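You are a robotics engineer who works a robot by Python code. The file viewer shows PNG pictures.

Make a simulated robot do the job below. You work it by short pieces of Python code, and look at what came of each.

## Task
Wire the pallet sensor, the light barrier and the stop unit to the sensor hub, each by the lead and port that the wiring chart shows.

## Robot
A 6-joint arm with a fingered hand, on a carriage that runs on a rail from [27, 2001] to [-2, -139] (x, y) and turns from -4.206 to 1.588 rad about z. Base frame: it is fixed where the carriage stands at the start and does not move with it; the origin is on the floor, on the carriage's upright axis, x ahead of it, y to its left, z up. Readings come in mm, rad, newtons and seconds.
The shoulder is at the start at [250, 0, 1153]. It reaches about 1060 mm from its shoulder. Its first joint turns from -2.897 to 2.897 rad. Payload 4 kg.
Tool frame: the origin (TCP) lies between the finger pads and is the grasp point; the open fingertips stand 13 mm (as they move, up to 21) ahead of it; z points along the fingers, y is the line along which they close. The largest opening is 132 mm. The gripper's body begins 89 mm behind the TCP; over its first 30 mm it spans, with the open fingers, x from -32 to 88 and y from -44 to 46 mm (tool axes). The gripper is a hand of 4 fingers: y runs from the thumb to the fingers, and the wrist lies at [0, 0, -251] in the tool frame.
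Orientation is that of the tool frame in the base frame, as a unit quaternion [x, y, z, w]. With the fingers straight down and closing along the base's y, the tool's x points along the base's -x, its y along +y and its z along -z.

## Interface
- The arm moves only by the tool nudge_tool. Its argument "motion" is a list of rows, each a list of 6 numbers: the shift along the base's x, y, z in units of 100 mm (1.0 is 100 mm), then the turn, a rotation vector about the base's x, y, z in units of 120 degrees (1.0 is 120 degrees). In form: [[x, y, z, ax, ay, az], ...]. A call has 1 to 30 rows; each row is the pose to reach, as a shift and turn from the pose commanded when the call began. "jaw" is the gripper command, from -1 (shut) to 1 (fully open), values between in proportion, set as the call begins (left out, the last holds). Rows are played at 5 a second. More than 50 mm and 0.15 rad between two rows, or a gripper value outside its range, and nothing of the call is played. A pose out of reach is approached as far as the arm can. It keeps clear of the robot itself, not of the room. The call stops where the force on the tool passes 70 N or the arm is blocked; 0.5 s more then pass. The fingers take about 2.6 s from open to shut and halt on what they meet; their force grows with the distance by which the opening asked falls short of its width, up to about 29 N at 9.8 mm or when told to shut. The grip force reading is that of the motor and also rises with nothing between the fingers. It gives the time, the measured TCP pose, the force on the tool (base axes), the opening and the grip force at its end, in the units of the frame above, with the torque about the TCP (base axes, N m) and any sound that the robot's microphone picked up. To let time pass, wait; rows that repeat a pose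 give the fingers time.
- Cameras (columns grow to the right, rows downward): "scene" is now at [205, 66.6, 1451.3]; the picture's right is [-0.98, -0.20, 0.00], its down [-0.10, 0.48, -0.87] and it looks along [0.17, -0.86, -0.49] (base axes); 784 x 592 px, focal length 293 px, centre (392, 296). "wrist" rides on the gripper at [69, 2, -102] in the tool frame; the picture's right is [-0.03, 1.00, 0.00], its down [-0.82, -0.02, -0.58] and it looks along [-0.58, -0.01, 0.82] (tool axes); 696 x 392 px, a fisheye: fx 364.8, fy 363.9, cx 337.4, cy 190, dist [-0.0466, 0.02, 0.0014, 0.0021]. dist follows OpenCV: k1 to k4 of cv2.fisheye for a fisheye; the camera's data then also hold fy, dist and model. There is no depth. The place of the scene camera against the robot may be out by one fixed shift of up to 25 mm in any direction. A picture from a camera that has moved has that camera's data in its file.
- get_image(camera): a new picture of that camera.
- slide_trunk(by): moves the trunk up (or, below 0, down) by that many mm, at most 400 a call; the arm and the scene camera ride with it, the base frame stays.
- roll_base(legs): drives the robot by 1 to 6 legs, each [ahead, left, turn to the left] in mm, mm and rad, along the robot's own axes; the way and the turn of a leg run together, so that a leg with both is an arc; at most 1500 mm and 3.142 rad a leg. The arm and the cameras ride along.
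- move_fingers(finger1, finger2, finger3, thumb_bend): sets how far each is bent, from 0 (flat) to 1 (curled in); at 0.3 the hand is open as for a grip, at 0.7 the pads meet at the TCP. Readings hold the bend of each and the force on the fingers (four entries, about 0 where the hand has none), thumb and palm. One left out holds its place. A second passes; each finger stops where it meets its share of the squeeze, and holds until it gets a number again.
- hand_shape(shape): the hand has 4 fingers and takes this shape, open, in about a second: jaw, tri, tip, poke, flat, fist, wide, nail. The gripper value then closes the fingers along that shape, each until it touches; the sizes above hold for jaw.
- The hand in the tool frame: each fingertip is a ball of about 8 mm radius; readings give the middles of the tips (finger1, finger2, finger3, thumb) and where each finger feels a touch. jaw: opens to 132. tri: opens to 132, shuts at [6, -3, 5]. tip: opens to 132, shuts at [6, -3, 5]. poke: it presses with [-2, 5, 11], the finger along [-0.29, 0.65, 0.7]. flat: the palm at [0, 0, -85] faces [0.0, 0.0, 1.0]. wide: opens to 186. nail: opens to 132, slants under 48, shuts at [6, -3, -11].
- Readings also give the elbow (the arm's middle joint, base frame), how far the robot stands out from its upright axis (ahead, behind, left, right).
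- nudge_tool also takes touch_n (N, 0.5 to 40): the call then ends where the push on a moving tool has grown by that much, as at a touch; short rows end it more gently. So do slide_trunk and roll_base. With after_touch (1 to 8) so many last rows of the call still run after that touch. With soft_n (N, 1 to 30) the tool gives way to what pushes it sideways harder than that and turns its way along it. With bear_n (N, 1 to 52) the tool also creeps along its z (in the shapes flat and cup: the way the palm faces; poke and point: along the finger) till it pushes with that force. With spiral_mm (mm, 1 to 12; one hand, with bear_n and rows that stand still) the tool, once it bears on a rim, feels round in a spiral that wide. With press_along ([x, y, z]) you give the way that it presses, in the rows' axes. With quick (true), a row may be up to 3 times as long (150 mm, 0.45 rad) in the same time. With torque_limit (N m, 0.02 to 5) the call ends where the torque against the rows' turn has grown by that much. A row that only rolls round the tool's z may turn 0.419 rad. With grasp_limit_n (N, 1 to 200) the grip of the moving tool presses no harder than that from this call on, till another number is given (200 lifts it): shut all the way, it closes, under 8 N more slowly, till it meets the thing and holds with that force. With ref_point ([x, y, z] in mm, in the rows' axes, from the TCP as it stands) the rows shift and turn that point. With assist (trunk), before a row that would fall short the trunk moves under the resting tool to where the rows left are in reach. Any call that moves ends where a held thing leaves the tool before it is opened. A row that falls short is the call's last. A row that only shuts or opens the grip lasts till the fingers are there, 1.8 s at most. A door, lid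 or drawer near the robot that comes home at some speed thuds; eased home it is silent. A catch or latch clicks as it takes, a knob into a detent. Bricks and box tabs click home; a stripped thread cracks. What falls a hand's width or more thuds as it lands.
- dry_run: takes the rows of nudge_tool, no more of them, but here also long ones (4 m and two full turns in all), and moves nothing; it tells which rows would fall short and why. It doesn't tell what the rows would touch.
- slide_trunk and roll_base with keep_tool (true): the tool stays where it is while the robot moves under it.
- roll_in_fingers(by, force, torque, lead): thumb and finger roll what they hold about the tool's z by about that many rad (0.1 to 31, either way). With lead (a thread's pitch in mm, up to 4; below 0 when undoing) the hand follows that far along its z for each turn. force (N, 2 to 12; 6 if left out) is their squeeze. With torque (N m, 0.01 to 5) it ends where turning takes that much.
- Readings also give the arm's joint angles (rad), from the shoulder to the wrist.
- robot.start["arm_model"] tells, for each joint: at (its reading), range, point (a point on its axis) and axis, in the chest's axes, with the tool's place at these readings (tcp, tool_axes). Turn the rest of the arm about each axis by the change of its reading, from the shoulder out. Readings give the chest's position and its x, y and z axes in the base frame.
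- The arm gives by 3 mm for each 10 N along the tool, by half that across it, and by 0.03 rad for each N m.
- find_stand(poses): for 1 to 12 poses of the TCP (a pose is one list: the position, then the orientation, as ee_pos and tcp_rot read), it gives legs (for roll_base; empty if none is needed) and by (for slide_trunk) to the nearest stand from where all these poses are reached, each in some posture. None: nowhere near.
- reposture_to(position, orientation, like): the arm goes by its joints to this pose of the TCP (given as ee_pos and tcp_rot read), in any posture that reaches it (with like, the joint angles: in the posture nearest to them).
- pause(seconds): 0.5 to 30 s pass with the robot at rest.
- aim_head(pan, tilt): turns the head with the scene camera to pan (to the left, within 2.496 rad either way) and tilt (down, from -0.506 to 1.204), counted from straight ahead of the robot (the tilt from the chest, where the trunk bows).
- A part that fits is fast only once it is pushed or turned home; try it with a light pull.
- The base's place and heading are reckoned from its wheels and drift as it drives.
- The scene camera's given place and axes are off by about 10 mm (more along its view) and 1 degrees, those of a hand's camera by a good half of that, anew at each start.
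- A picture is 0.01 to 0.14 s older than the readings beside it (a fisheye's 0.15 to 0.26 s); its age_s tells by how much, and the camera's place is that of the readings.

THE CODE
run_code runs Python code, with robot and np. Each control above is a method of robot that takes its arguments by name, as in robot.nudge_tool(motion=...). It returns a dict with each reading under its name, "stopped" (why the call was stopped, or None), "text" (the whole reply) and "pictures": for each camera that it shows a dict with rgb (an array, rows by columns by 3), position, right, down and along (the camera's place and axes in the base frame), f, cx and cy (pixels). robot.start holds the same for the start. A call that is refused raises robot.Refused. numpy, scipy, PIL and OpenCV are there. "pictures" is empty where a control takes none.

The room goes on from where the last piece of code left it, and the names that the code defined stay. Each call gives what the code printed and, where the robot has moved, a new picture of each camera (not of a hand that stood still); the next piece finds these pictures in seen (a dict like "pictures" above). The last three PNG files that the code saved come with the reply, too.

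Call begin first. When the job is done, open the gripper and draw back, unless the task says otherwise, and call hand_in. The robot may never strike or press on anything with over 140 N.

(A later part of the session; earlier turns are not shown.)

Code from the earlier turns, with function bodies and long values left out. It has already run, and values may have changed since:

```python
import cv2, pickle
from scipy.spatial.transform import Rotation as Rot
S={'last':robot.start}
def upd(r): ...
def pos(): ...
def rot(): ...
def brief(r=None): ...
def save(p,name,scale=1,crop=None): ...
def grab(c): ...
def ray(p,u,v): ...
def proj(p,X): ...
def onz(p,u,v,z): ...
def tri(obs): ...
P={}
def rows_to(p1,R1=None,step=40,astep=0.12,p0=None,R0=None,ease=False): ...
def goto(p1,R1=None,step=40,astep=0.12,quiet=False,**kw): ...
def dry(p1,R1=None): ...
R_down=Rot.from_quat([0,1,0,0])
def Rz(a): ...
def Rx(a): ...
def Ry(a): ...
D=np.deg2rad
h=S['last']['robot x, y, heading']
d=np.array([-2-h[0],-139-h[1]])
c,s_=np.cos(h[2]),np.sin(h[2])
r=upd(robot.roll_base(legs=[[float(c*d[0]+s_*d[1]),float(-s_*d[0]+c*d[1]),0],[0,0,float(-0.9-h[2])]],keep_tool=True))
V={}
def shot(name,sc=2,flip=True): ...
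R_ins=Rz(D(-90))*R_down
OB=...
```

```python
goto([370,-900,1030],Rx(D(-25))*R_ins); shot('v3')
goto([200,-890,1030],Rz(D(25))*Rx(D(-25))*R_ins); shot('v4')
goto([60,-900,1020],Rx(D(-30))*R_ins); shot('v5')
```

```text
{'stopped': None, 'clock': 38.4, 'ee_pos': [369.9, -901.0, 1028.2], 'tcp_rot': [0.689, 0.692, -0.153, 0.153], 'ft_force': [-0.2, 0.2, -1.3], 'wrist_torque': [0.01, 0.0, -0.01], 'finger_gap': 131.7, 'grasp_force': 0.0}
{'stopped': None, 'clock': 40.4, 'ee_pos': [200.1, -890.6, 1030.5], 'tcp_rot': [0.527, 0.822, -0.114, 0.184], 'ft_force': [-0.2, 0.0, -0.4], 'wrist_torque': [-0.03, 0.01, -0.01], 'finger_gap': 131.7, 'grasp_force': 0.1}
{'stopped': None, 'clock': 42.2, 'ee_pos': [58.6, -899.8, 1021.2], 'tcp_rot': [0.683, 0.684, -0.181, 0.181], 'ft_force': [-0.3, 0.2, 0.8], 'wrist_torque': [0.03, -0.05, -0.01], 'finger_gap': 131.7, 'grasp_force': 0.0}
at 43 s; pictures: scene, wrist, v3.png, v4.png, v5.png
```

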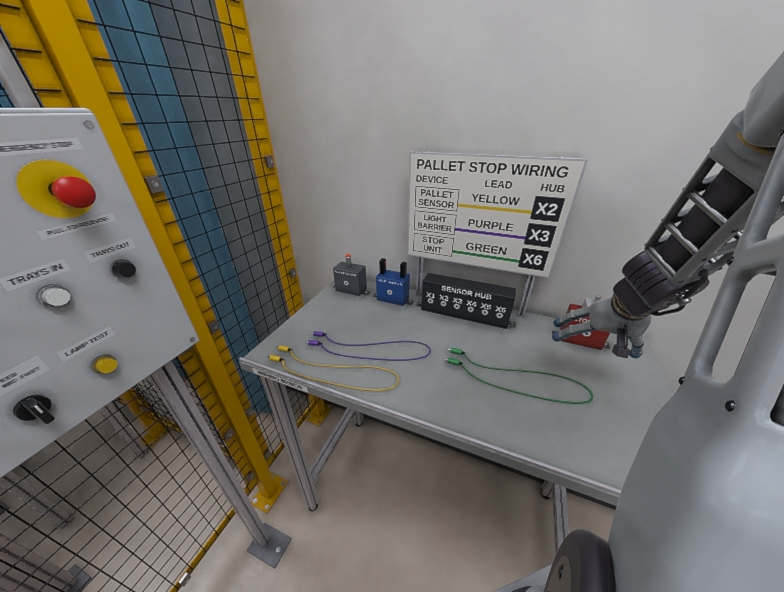

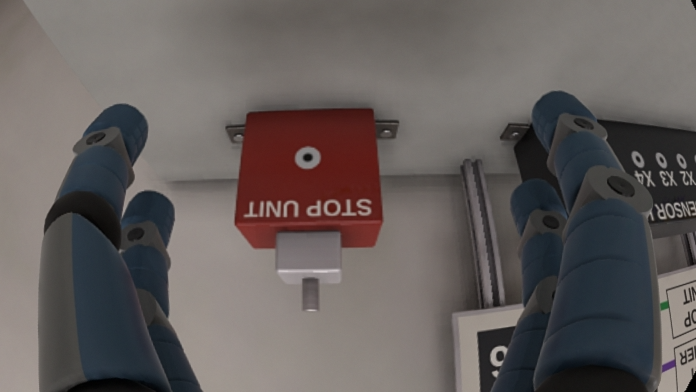

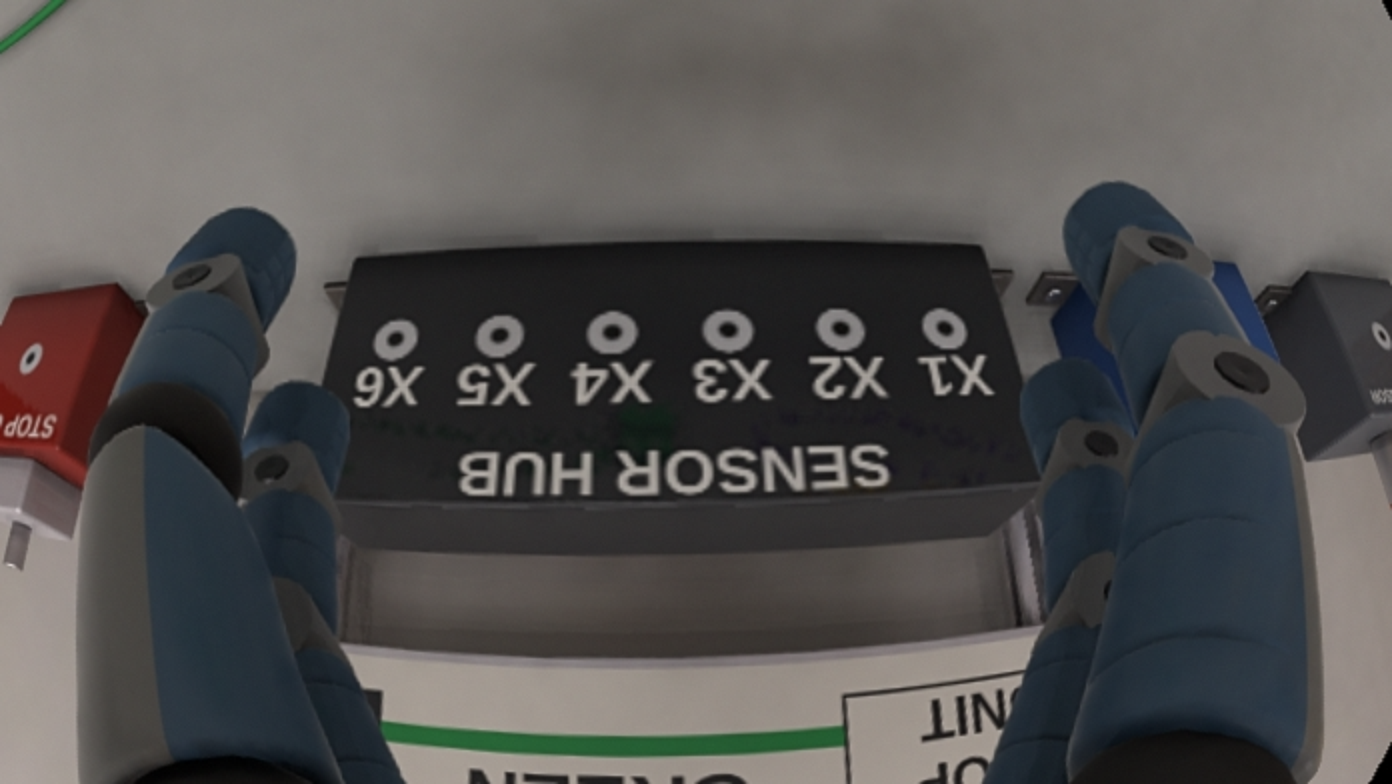

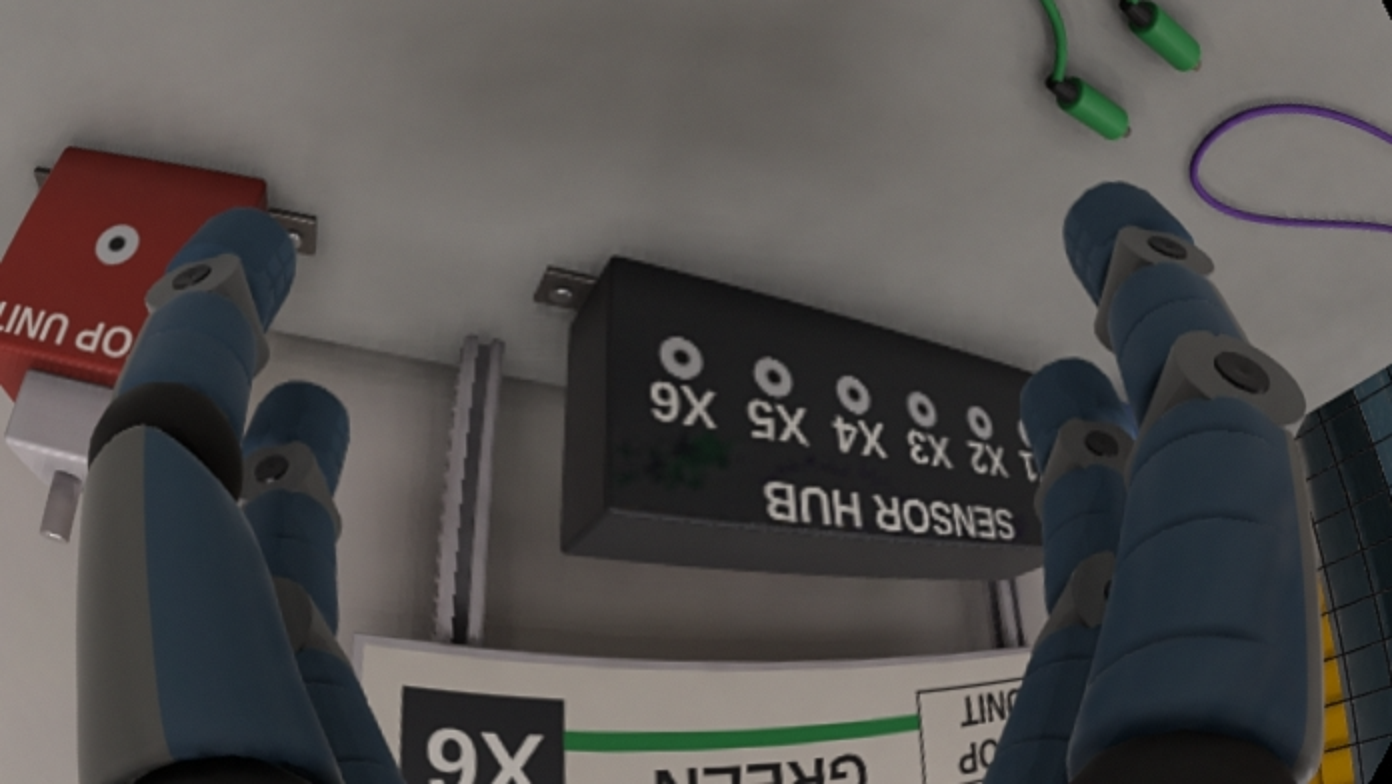

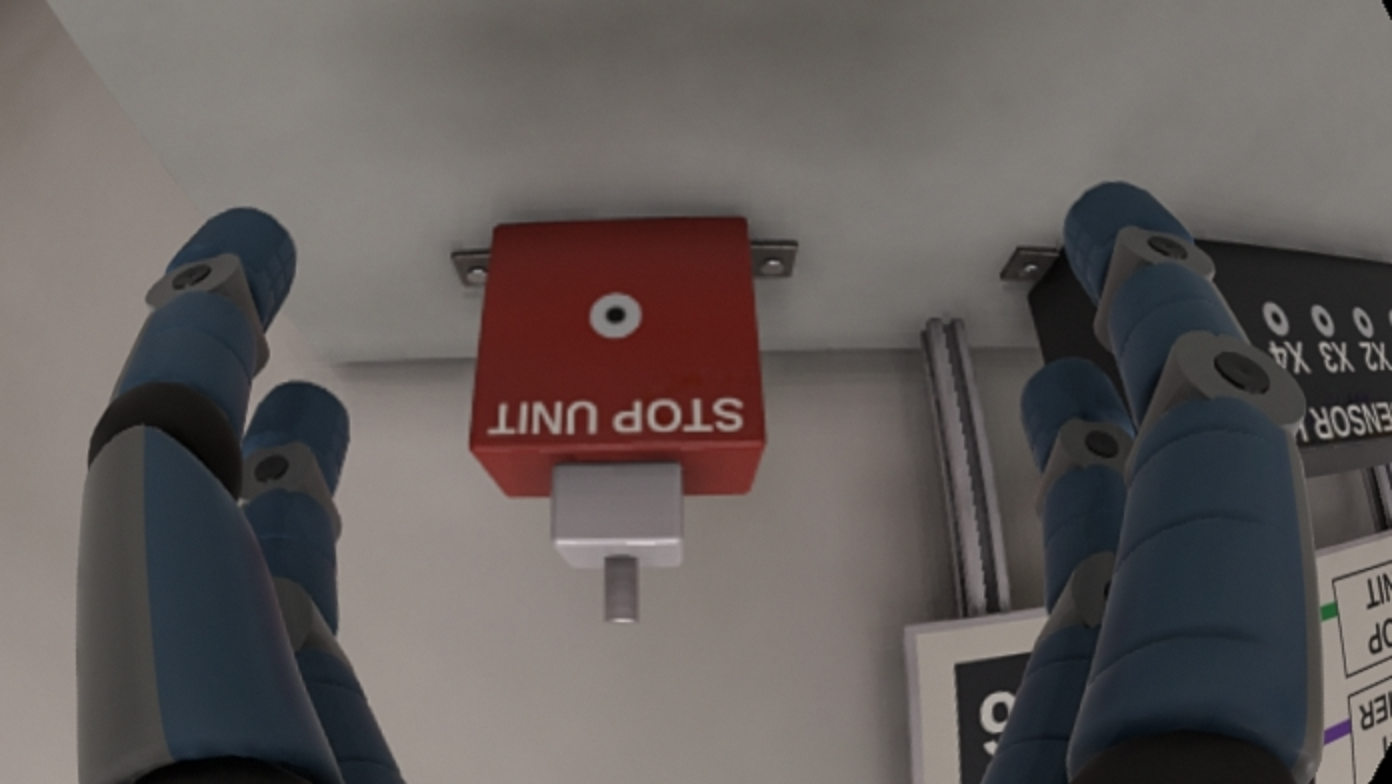

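```python
goto([530,-890,1030],Rz(D(-25))*Rx(D(-25))*R_ins); shot('v6')
print(dry([680,-900,1020],Rz(D(10))*Rx(D(-35))*R_ins))
goto([680,-900,1020],Rz(D(10))*Rx(D(-35))*R_ins); shot('v7')
print(S['last']['joint angles'],S['last']['elbow'])
goto([620,-780,1040],Rz(D(70))*Rx(D(-10))*R_ins); shot('v8')
```

```text
{'stopped': None, 'clock': 46.8, 'ee_pos': [528.6, -889.9, 1029.5], 'tcp_rot': [0.823, 0.525, -0.184, 0.117], 'ft_force': [-0.9, -0.8, 0.0], 'wrist_torque': [0.01, 0.0, -0.03], 'finger_gap': 131.7, 'grasp_force': 0.0}
every row is in reach
fingertips at the last pose, as now bent (base frame): [[752.0, -875.0, 1006.0], [757.0, -904.0, 1027.0], [611.0, -930.0, 1027.0], [606.0, -901.0, 1006.0]]
{'stopped': None, 'clock': 48.9, 'ee_pos': [681.7, -899.4, 1019.8], 'tcp_rot': [0.613, 0.732, -0.193, 0.227], 'ft_force': [-0.3, 0.4, 0.4], 'wrist_torque': [-0.02, 0.03, 0.01], 'finger_gap': 131.7, 'grasp_force': 0.0}
[-0.199, 0.796, 0.0, 1.419, -0.749, 0.571, -0.305] [409.2, -550.1, 1421.3]
{'stopped': None, 'clock': 51.8, 'ee_pos': [620.5, -781.1, 1041.6], 'tcp_rot': [0.171, 0.981, -0.017, 0.092], 'ft_force': [-0.7, 0.1, 0.1], 'wrist_torque': [-0.01, 0.02, 0.01], 'finger_gap': 131.7, 'grasp_force': 0.1}
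at 52 s; pictures: scene, wrist, v6.png, v7.png, v8.png
```

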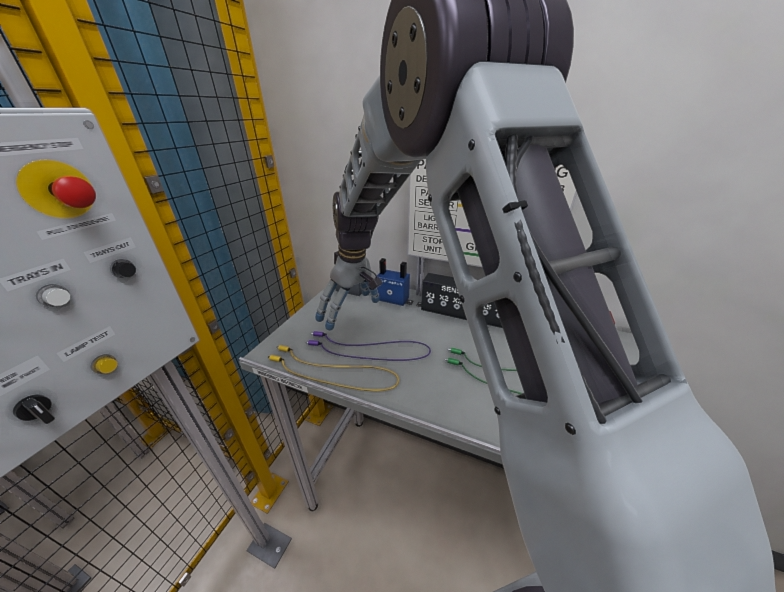

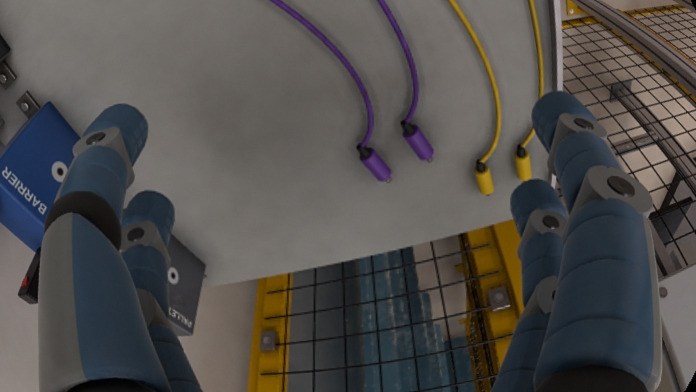

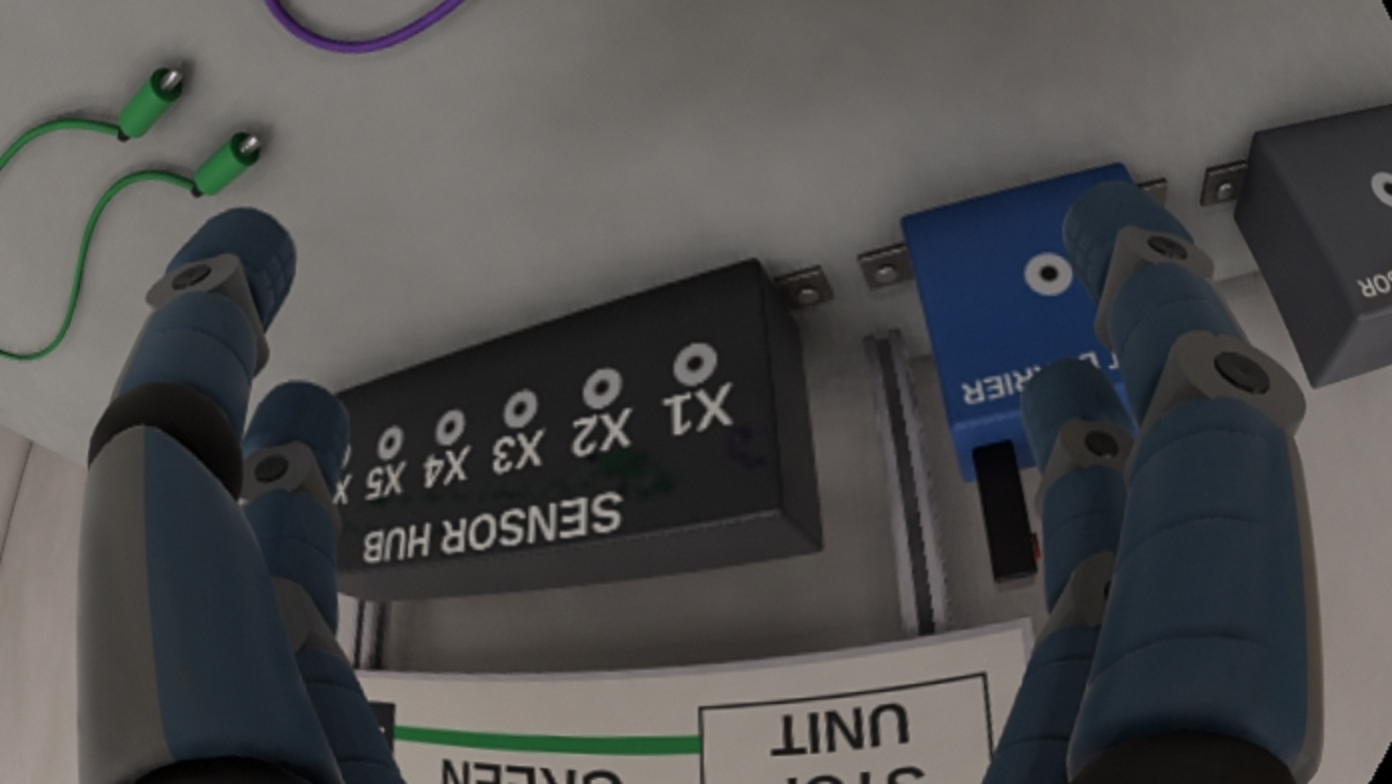

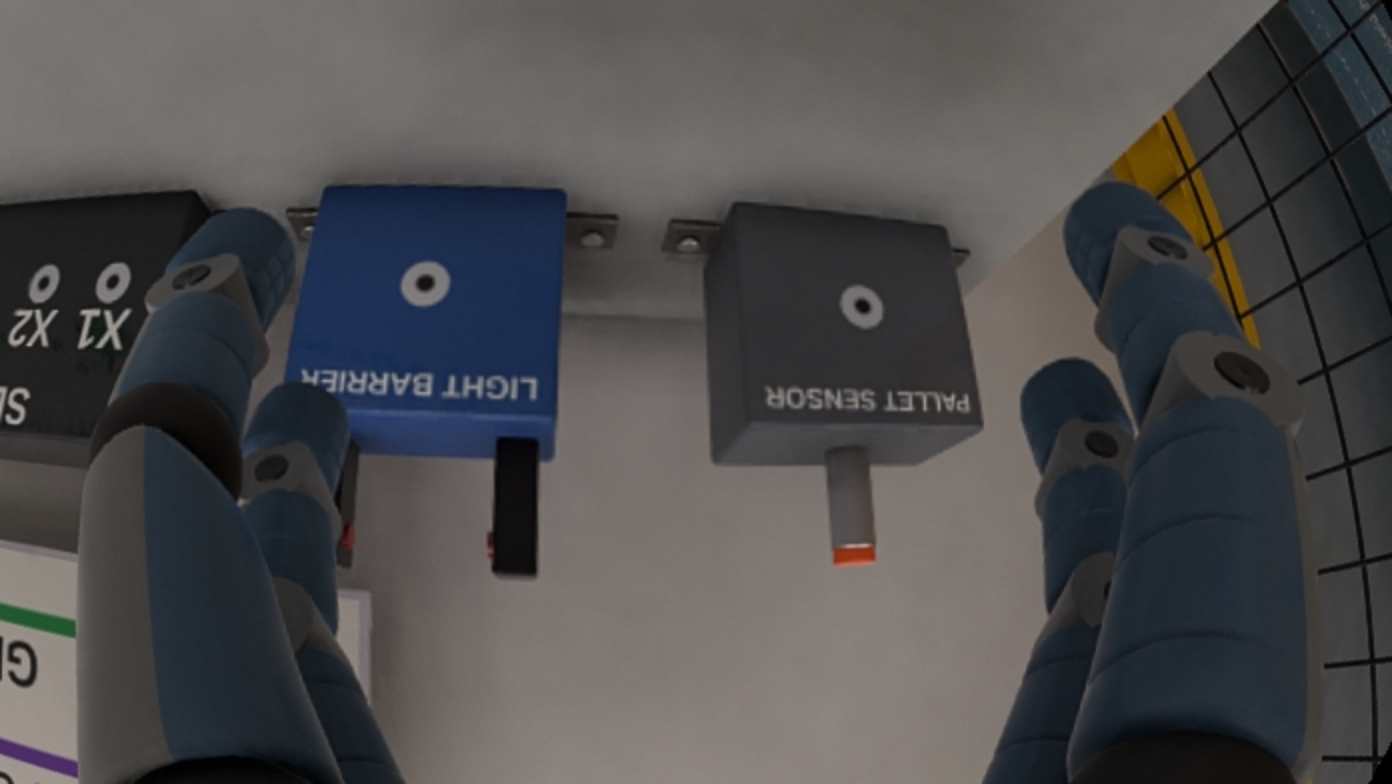

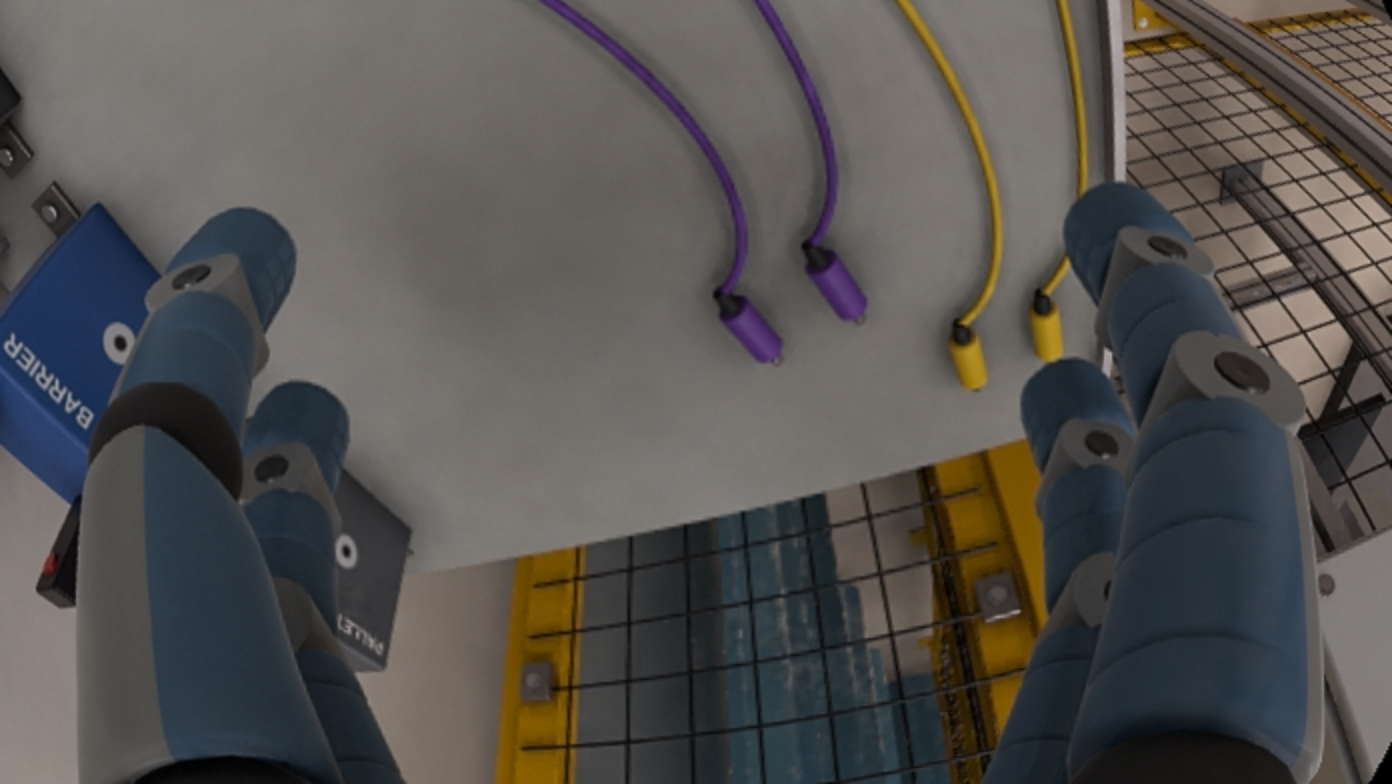

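```python
from scipy.optimize import least_squares
from scipy import ndimage as ndi
def ringc(p,u,v,r=22):
    sc=4
    g=p['rgb'].astype(np.float32).min(2)
    x0,y0=int(round(u))-r,int(round(v))-r
    c=cv2.getRectSubPix(g,(2*r+1,2*r+1),(x0+r,y0+r))
    c=cv2.resize(c,None,fx=sc,fy=sc,interpolation=cv2.INTER_CUBIC)
    m=r*sc+sc//2
    w=c[m-7*sc:m+7*sc,m-7*sc:m+7*sc]
    hi=np.percentile(w,90); lo=np.percentile(c,30)
    b=ndi.binary_fill_holes(c>(hi+lo)/2)
    b=ndi.binary_opening(b,np.ones((9,9)))
    L,n=ndi.label(b); l=L[m,m]
    if l==0: return None
    yy,xx=np.nonzero(L==l)
    return (xx.mean()+.5)/sc-.5+x0,(yy.mean()+.5)/sc-.5+y0,np.sqrt(len(xx)/np.pi)/sc
RG={'X1':{'v0':(817,498),'v1':(914,528),'v2':(1036,284),'v3':(944,328),'v6':(695,363),'v7':(113,283)},
'X2':{'v0':(758,500),'v1':(824,533),'v2':(898,281),'v3':(840,329),'v4':(980,422),'v5':(1362,322),'v6':(602,388),'v7':(44,284)},
'X3':{'v0':(699,502),'v1':(730,538),'v2':(740,281),'v3':(728,330),'v4':(921,409),'v5':(1323,320),'v6':(521,409)},
'X4':{'v0':(639,503),'v1':(633,541),'v2':(574,285),'v3':(612,332),'v4':(852,394),'v5':(1276,318),'v6':(451,427)},
'X5':{'v0':(581,503),'v1':(538,541),'v2':(419,291),'v3':(500,335),'v4':(773,376),'v6':(391,442)},
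'X6':{'v0':(524,502),'v1':(447,539),'v3':(396,339),'v4':(681,357)},
'LB':{'v0':(993,489),'v2':(1330,300),'v6':(1048,274),'v7':(425,283)},
'PS':{'v1':(1333,474),'v7':(861,306),'v8':(345,551)},
'SU':{'v3':(31,358),'v4':(117,244),'v5':(615,315)}}
OBS=[]
for k,o in RG.items():
    for n,(u,v) in o.items():
        u,v=u/2-.25,v/2-.25
        c=ringc(V[n],u,v)
        if c is None or np.hypot(c[0]-u,c[1]-v)>1.0: print('manual',k,n,c,(u,v)); c=(u,v,0)
        OBS.append((k,n,c[0],c[1]))
EX={'g1c':{'v0':(598,221),'v1':(556,50)},'g2t':{'v0':(679,278),'v1':(698,152),'v6':(256,143),'v4':(1130,133)},'g1t':{'v0':(676,218),'v1':(694,42),'v6':(178,76),'v4':(1199,68)},
'hubL':{'v0':(844,460),'v1':(946,464),'v2':(1064,191),'v3':(980,244),'v6':(757,259),'v7':(197,190)},'hubR':{'v0':(496,464),'v1':(413,477),'v3':(356,258),'v4':(615,256)},
'hubTL':{'v0':(870,568),'v1':(1013,638),'v6':(778,511)},'hubTR':{'v0':(470,572),'v1':(356,656),'v4':(608,508)},
'p2t':{'v0':(1216,189),'v8':(782,361)},'p1t':{'v0':(1218,138),'v8':(863,321)}}
for k,o in EX.items():
    for n,(u,v) in o.items(): OBS.append((k,n,u/2-.25,v/2-.25))
# nominal mount
for n in ['v0','v3','v7']:
    p=V[n]; Rm=p['R']; print(Rm.T@(p['position']-p['tcp']),Rm.T@p['right'],Rm.T@p['down'],Rm.T@p['along'])
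ts=[];Rs=[]
for p in V.values():
    Rm=p['R']; ts.append(Rm.T@(p['position']-p['tcp'])); Rs.append(Rm.T@np.array([p['right'],p['down'],p['along']]).T)
t_nom=np.mean(ts,0); R_nom=Rot.from_matrix(np.array(Rs)).mean()
CAL=np.zeros(6)
def toolcam(p,cal=None):
    cal=CAL if cal is None else cal
    M=(Rot.from_rotvec(cal[3:])*R_nom).as_matrix()
    q={k:p[k] for k in('f','fy','cx','cy','dist','model','rgb')}
    q.update(position=t_nom+cal[:3],right=M[:,0],down=M[:,1],along=M[:,2]); return q
def cam(p,cal=None,dp=np.zeros(6)):
    q=toolcam(p,cal)
    # tool pose taken from the picture's own data (finer than the rounded quaternion)
    Rc=Rot.from_matrix(np.array([p['right'],p['down'],p['along']]).T); Rt=Rc*R_nom.inv()
    Rt=Rot.from_rotvec(dp[3:])*Rt; T=p['tcp']+dp[:3]
    q.update(position=T+Rt.apply(q['position']),right=Rt.apply(q['right']),down=Rt.apply(q['down']),along=Rt.apply(q['along'])); return q
def bundle(OBS,sp=0.6,sa=0.003):
    ks=sorted({o[0] for o in OBS}); vs=sorted({o[1] for o in OBS})
    X0=np.array([tri([(V[n],u,v) for kk,n,u,v in OBS if kk==k])[0] for k in ks])
    def res(x):
        cal=x[:6]; X=x[6:6+3*len(ks)].reshape(-1,3); dp=x[6+3*len(ks):].reshape(-1,6)
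        C={n:cam(V[n],cal,dp[i]) for i,n in enumerate(vs)}
        r=[(proj(C[n],X[ks.index(k)])-[u,v])/(0.3 if k in RG else 0.8) for k,n,u,v in OBS]
        return np.concatenate(r+[(dp[:,:3]/sp).ravel(),(dp[:,3:]/sa).ravel(),cal[:3]/5,cal[3:]/0.012])
    o=least_squares(res,np.concatenate([np.zeros(6),X0.ravel(),np.zeros(6*len(vs))]),loss='soft_l1',x_scale='jac')
    sd=np.sqrt(np.diag(np.linalg.inv(o.jac.T@o.jac)))
    x=o.x; print('cal',x[:6],sd[:6],'rms',np.sqrt(np.mean(o.fun[:2*len(OBS)]**2)))
    W={k:x[6+3*i:9+3*i] for i,k in enumerate(ks)}
    for i,k in enumerate(ks): print(k,W[k].round(1),sd[6+3*i:9+3*i].round(1))
    print(x[6+3*len(ks):].reshape(-1,6))
    return x[:6],W
CAL,W=bundle(OBS)
```

```text
[  68.416    0.742 -101.905] [-0.028  1.    -0.001] [-0.815 -0.024 -0.579] [-0.579 -0.016  0.815]
[  68.785    0.285 -103.083] [-0.026  1.    -0.002] [-0.817 -0.022 -0.577] [-0.577 -0.013  0.817]
[  69.169    3.415 -102.091] [-0.027  1.     0.001] [-0.816 -0.021 -0.578] [-0.578 -0.016  0.816]
cal [-7.439 -1.331  4.675 -0.01  -0.003  0.004] [1.231 1.416 1.709 0.002 0.003 0.002] rms 0.347012176620501
LB [  610.3 -1027.5   946.2] [1.2 1.4 1.8]
PS [  775.7 -1030.5   946. ] [2.1 2.4 1.9]
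SU [   36.6 -1019.3   946.4] [1.4 1.8 1.9]
X1 [  470.5 -1025.6   946.3] [1.2 1.  1.8]
X2 [  428.5 -1025.    946.3] [1.3 0.9 1.8]
X3 [  386.5 -1024.3   946.4] [1.3 0.9 1.8]
X4 [  344.6 -1023.6   946.5] [1.3 0.9 1.8]
X5 [  302.8 -1022.8   946.6] [1.3 0.9 1.8]
X6 [  261.  -1022.1   946.7] [1.3 1.  1.8]
g1c [ 330.3 -827.   907.7] [1.6 1.5 5.1]
g1t [ 376.9 -826.7  910.4] [1.3 1.  2.1]
g2t [ 377.2 -866.6  910.7] [1.3 1.  2.2]
hubL [  499.5 -1027.9   902.1] [1.3 1.2 1.9]
hubR [  233.2 -1022.5   904. ] [1.3 1.4 2. ]
hubTL [  498.7 -1027.4  1011.5] [1.3 1.4 1.8]
hubTR [  233.1 -1024.4  1011. ] [1.4 1.3 1.8]
p1t [ 748.7 -750.7  914.4] [6.7 1.4 7.9]
p2t [ 753.3 -786.7  919.2] [10.1  2.6 11. ]
[[-0.253 -0.151 -0.28   0.001  0.001  0.001]
 [ 0.439  0.229  0.064  0.001 -0.001  0.002]
 [-0.174 -0.442 -0.046 -0.001 -0.001 -0.001]
 [-1.095 -0.064  0.352 -0.001 -0.001  0.   ]
 [-0.187  0.299  0.855 -0.     0.    -0.002]
 [ 0.47  -0.061 -0.389  0.001  0.001 -0.   ]
 [-0.023  0.321 -0.245  0.     0.002 -0.   ]
 [ 0.678 -0.095  0.058 -0.    -0.001  0.003]
 [-0.047 -0.045 -0.064  0.001  0.    -0.001]]
at 52 s; pictures: none, as the robot has not moved
```

```python
goto([450,-780,1080],R_down)
ims=[]
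for sh,js in [('tri',[-0.5]),('tip',[-0.5]),('nail',[-0.3,-0.6,-0.8])]:
    r=upd(robot.hand_shape(shape=sh)); print(sh,r['finger_gap'],r['fingertips'])
    for j in js:
        r=upd(robot.nudge_tool(motion=[[0]*6]*8,jaw=j)); print('  ',j,r['finger_gap'],r['fingertips'],r['bend'])
        w=grab('wrist')['rgb']; s_=grab('scene')
        c=proj(s_,pos()+[0,0,30]).astype(int)
        ims.append(np.hstack([w,cv2.resize(s_['rgb'][c[1]-49:c[1]+49,c[0]-49:c[0]+49],(392,392),interpolation=cv2.INTER_CUBIC)]))
save(np.vstack(ims[:2]),'a.png'); save(np.vstack(ims[2:]),'b.png')
```

```text
{'stopped': None, 'clock': 53.9, 'ee_pos': [449.8, -779.2, 1078.2], 'tcp_rot': [0.005, 1.0, -0.002, -0.001], 'ft_force': [-0.5, 0.1, -1.0], 'wrist_torque': [-0.02, 0.02, 0.01], 'finger_gap': 131.7, 'grasp_force': 0.1}
tri 131.7 [[18.0, 73.7, 5.2], [-18.9, 74.1, 4.8], [-18.2, -73.9, 4.6], [18.4, -74.5, 5.1]]
   -0.5 32.6 [[18.0, 24.5, 4.8], [-18.0, 24.8, 5.1], [-18.4, -24.8, 5.8], [17.4, -23.8, 4.7]] [0.6, 0.6, 0.6, 0.6]
tip 124.3 [[18.1, 73.2, 4.9], [-18.5, 73.2, 4.2], [-17.9, -72.7, 5.3], [17.8, -73.3, 6.0]]
   -0.5 31.7 [[18.0, 24.0, 5.4], [-17.9, 24.0, 4.6], [-17.5, -24.7, 4.9], [17.8, -24.7, 4.8]] [0.6, 0.6, 0.6, 0.6]
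nail 121.9 [[17.6, 72.6, 5.1], [-17.0, 72.7, 4.7], [-18.1, -73.5, 4.5], [17.4, -72.9, 5.2]]
   -0.3 47.8 [[18.1, 31.0, -10.4], [-18.6, 31.1, -11.2], [-18.6, -31.9, -11.3], [17.5, -31.3, -10.5]] [0.6, 0.6, 0.6, 0.42]
   -0.6 26.0 [[17.9, 21.0, -11.4], [-18.1, 21.2, -11.9], [-18.4, -21.5, -11.3], [18.2, -20.8, -10.8]] [0.67, 0.67, 0.67, 0.51]
   -0.8 12.5 [[17.6, 13.7, -10.2], [-18.6, 14.4, -11.0], [-18.0, -14.4, -11.4], [17.9, -15.5, -10.9]] [0.72, 0.72, 0.72, 0.56]
at 73 s; pictures: scene, wrist, a.png, b.png
```

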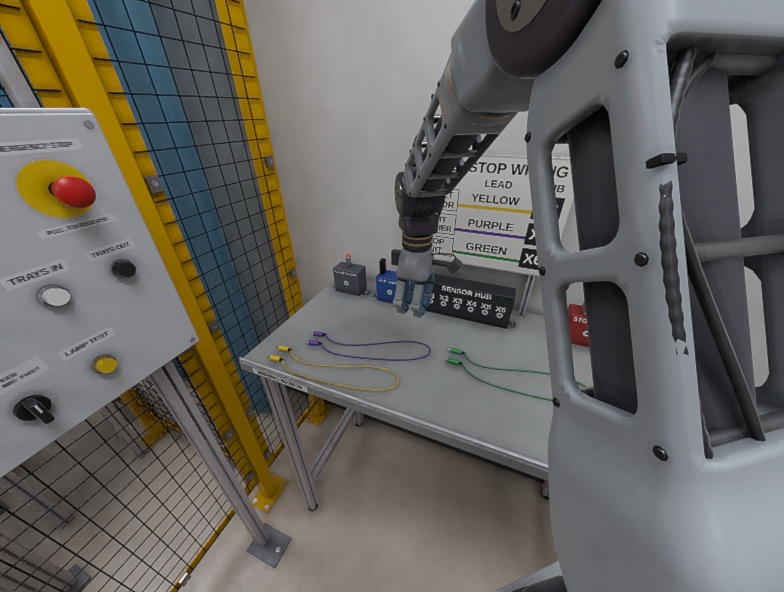

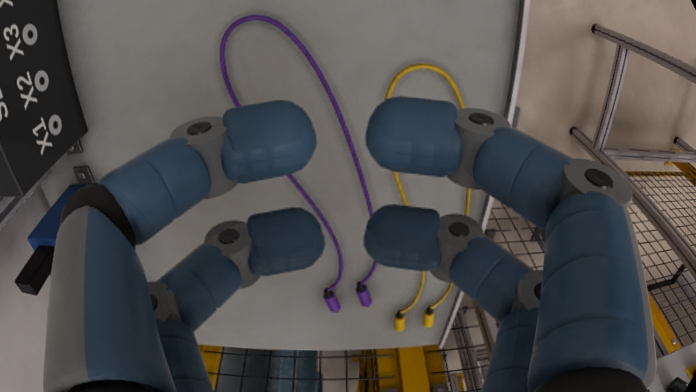

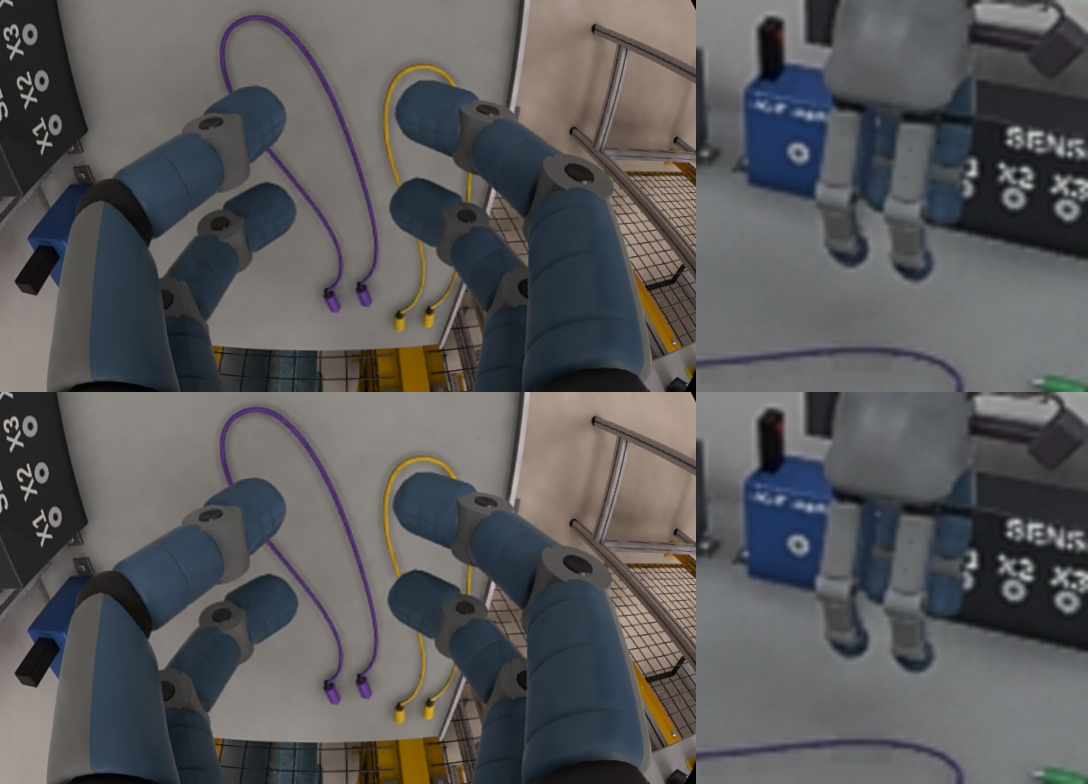

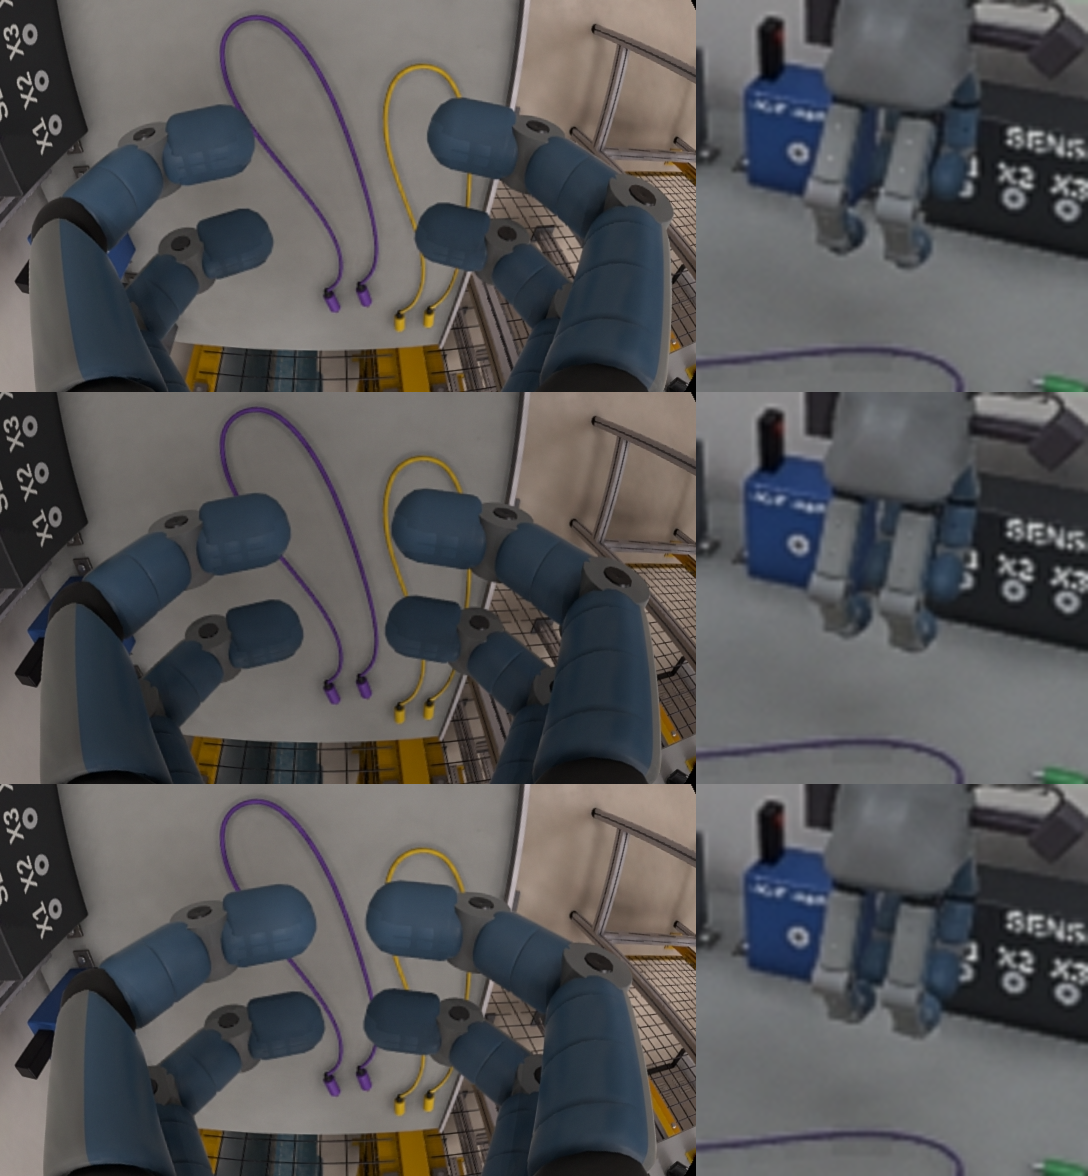

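```python
def snap():
    w=grab('wrist')['rgb']; s_=grab('scene')
    c=proj(s_,pos()+[0,0,50]).astype(int)
    return np.hstack([w,cv2.resize(s_['rgb'][c[1]-49:c[1]+49,c[0]-49:c[0]+49],(392,392),interpolation=cv2.INTER_CUBIC)])
upd(robot.hand_shape(shape='jaw'))
ims=[]
for kw in [dict(finger1=0,thumb_bend=0,finger2=0.6,finger3=0.6),dict(finger1=0.5),dict(finger1=0.8),dict(finger1=1),dict(thumb_bend=0.6),dict(thumb_bend=1)]:
    r=upd(robot.move_fingers(**kw)); r=upd(robot.pause(seconds=1.5))
    print(kw,r['fingertips'],r['bend'],r['finger forces'],r['finger_gap']); ims.append(snap())
save(np.vstack(ims[:3]),'a.png'); save(np.vstack(ims[3:]),'b.png')
```

```text
{'finger1': 0, 'thumb_bend': 0, 'finger2': 0.6, 'finger3': 0.6} [[17.7, 104.1, -13.0], [-17.9, 25.7, 4.7], [-18.5, -23.7, 5.9], [18.1, -99.3, -11.0]] [0.0, 0.6, 0.6, 0.21] [0.0, 0.0, 0.1, 0.0, 0.0, 0.1] 187.6
{'finger1': 0.5} [[17.7, 49.2, 8.2], [-17.9, 25.7, 4.7], [-18.5, -23.7, 5.9], [17.8, -104.5, -12.8]] [0.45, 0.6, 0.6, 0.13] [0.0, 0.1, 0.0, 0.0, 0.0, 0.1] 139.3
{'finger1': 0.8} [[17.2, -8.1, -8.1], [-17.9, 25.7, 4.7], [-18.5, -23.7, 5.9], [18.3, -97.6, -11.1]] [0.8, 0.6, 0.6, 0.22] [0.1, 0.1, 0.1, 0.0, 0.1, 0.0] 75.5
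{'finger1': 1} [[17.6, -21.7, -44.8], [-17.9, 25.7, 4.7], [-18.5, -23.7, 5.9], [18.3, -97.8, -11.2]] [1.0, 0.6, 0.6, 0.0] [0.0, 0.1, 0.1, 0.0, 0.0, 0.1] 68.6
{'thumb_bend': 0.6} [[17.6, -21.7, -44.8], [-17.9, 25.7, 4.7], [-18.5, -23.7, 5.9], [17.9, -31.8, 9.1]] [1.0, 0.6, 0.6, 0.34] [0.0, 0.0, 0.1, 0.0, 0.0, 0.1] 37.8
{'thumb_bend': 1} [[17.3, -15.7, -44.7], [-17.9, 25.7, 4.7], [-18.5, -23.7, 5.9], [18.0, 16.6, -14.6]] [0.98, 0.6, 0.6, 0.88] [0.0, 0.0, 0.0, 0.1, 0.1, 0.0] 28.0
at 90 s; pictures: scene, wrist, a.png, b.png
```

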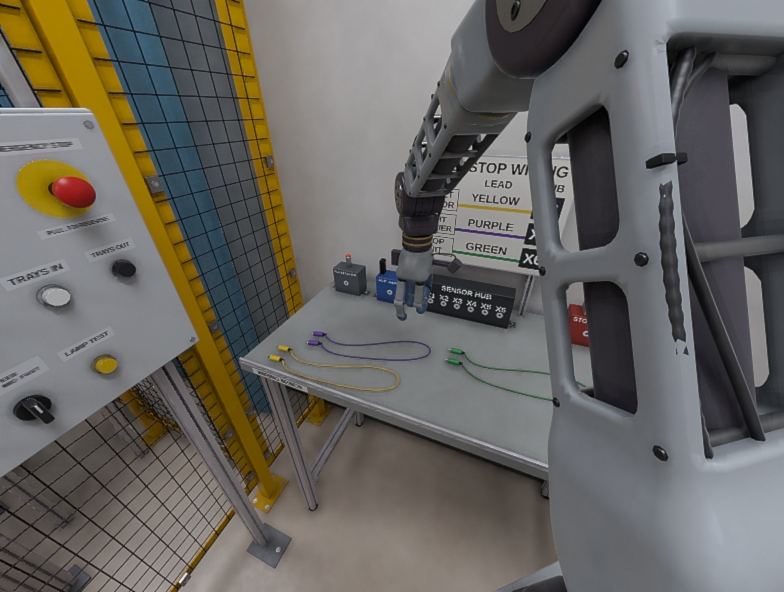

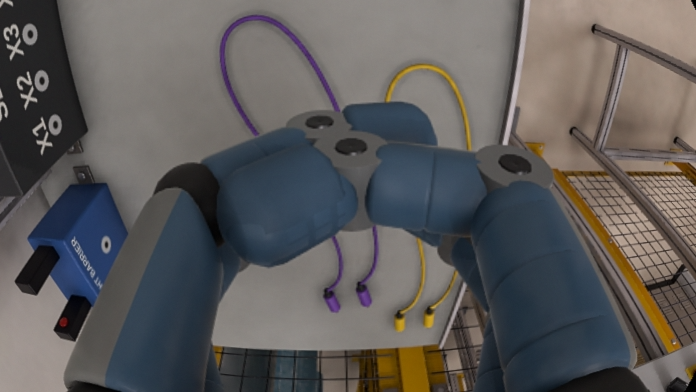

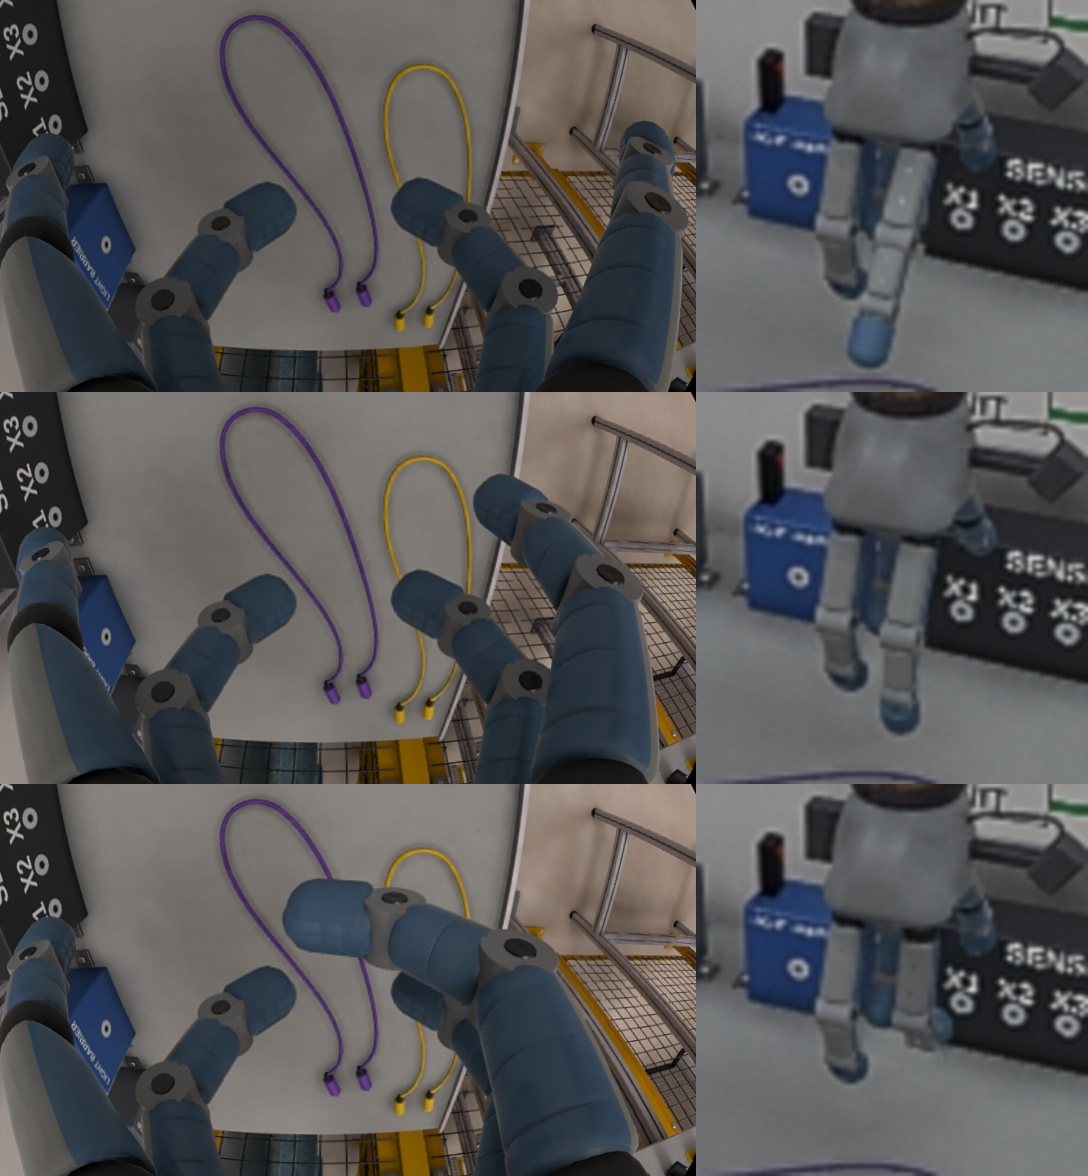

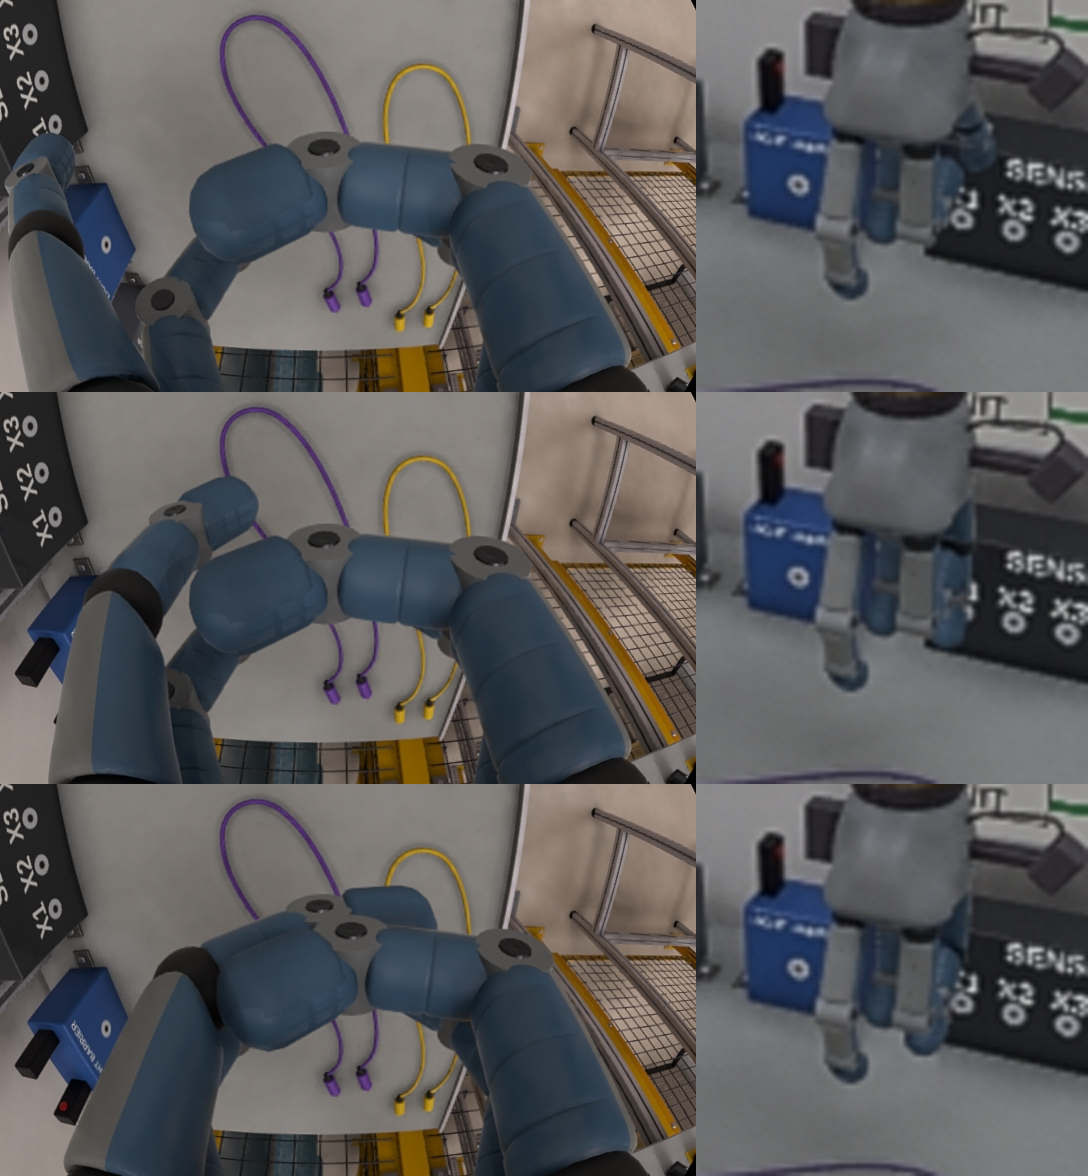

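```python
upd(robot.move_fingers(thumb_bend=0)); upd(robot.pause(seconds=1.5))
upd(robot.move_fingers(finger1=0)); r=upd(robot.pause(seconds=2)); print(r['fingertips'],r['bend'])
print('br',tri([(P['s0'],217,292),(P['s1'],343,283),(P['s2'],199,342)]))
print('tr',tri([(P['s0'],160,131),(P['s1'],325,111),(P['s2'],96,112)]))
print('screw br',tri([(P['s0'],212.5,292),(P['s1'],340,282),(P['s2'],192,340),(cam(V['v8']),1327/2,584/2)]))
print('estop',tri([(P['s0'],158,178),(P['s1'],313,162.5),(P['s2'],73,192)]))
for n,(u,v) in dict(y1=(1046,332),y2=(968,360),p1=(838,285),p2=(752,330)).items(): print(n,onz(cam(V['v8']),u/2,v/2,909.5))
print('edge',onz(cam(V['v8']),1100/2,50/2,902),onz(cam(V['v8']),1020/2,440/2,902))
```

```text
[[17.9, 85.1, -2.4], [-17.9, 25.7, 4.7], [-18.5, -23.7, 5.9], [18.2, -103.2, -13.5]] [0.2, 0.6, 0.6, 0.23]
br (array([ 869.255, -579.712, 1036.87 ]), [[-0.9, 1.0], [2.0, 0.5], [-1.9, -1.5]])
tr (array([ 893.168, -594.461, 1455.274]), [[-0.6, 0.7], [0.8, 1.0], [-1.2, -2.6]])
screw br (array([ 863.018, -562.008, 1049.696]), [[-0.1, 0.2], [1.9, 0.6], [-2.5, 1.6], [-1.3, 4.9]])
estop (array([ 841.662, -499.566, 1364.756]), [[-0.9, 1.0], [1.5, 0.7], [-2.0, -2.6]])
y1 [ 791.345 -669.13   909.5  ]
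y2 [ 794.785 -708.213  909.5  ]
p1 [ 731.601 -756.104  909.5  ]
p2 [ 741.709 -794.566  909.5  ]
edge [ 664.358 -635.014  902.   ] [ 879.201 -680.841  902.   ]
at 97 s; pictures: scene, wrist
```

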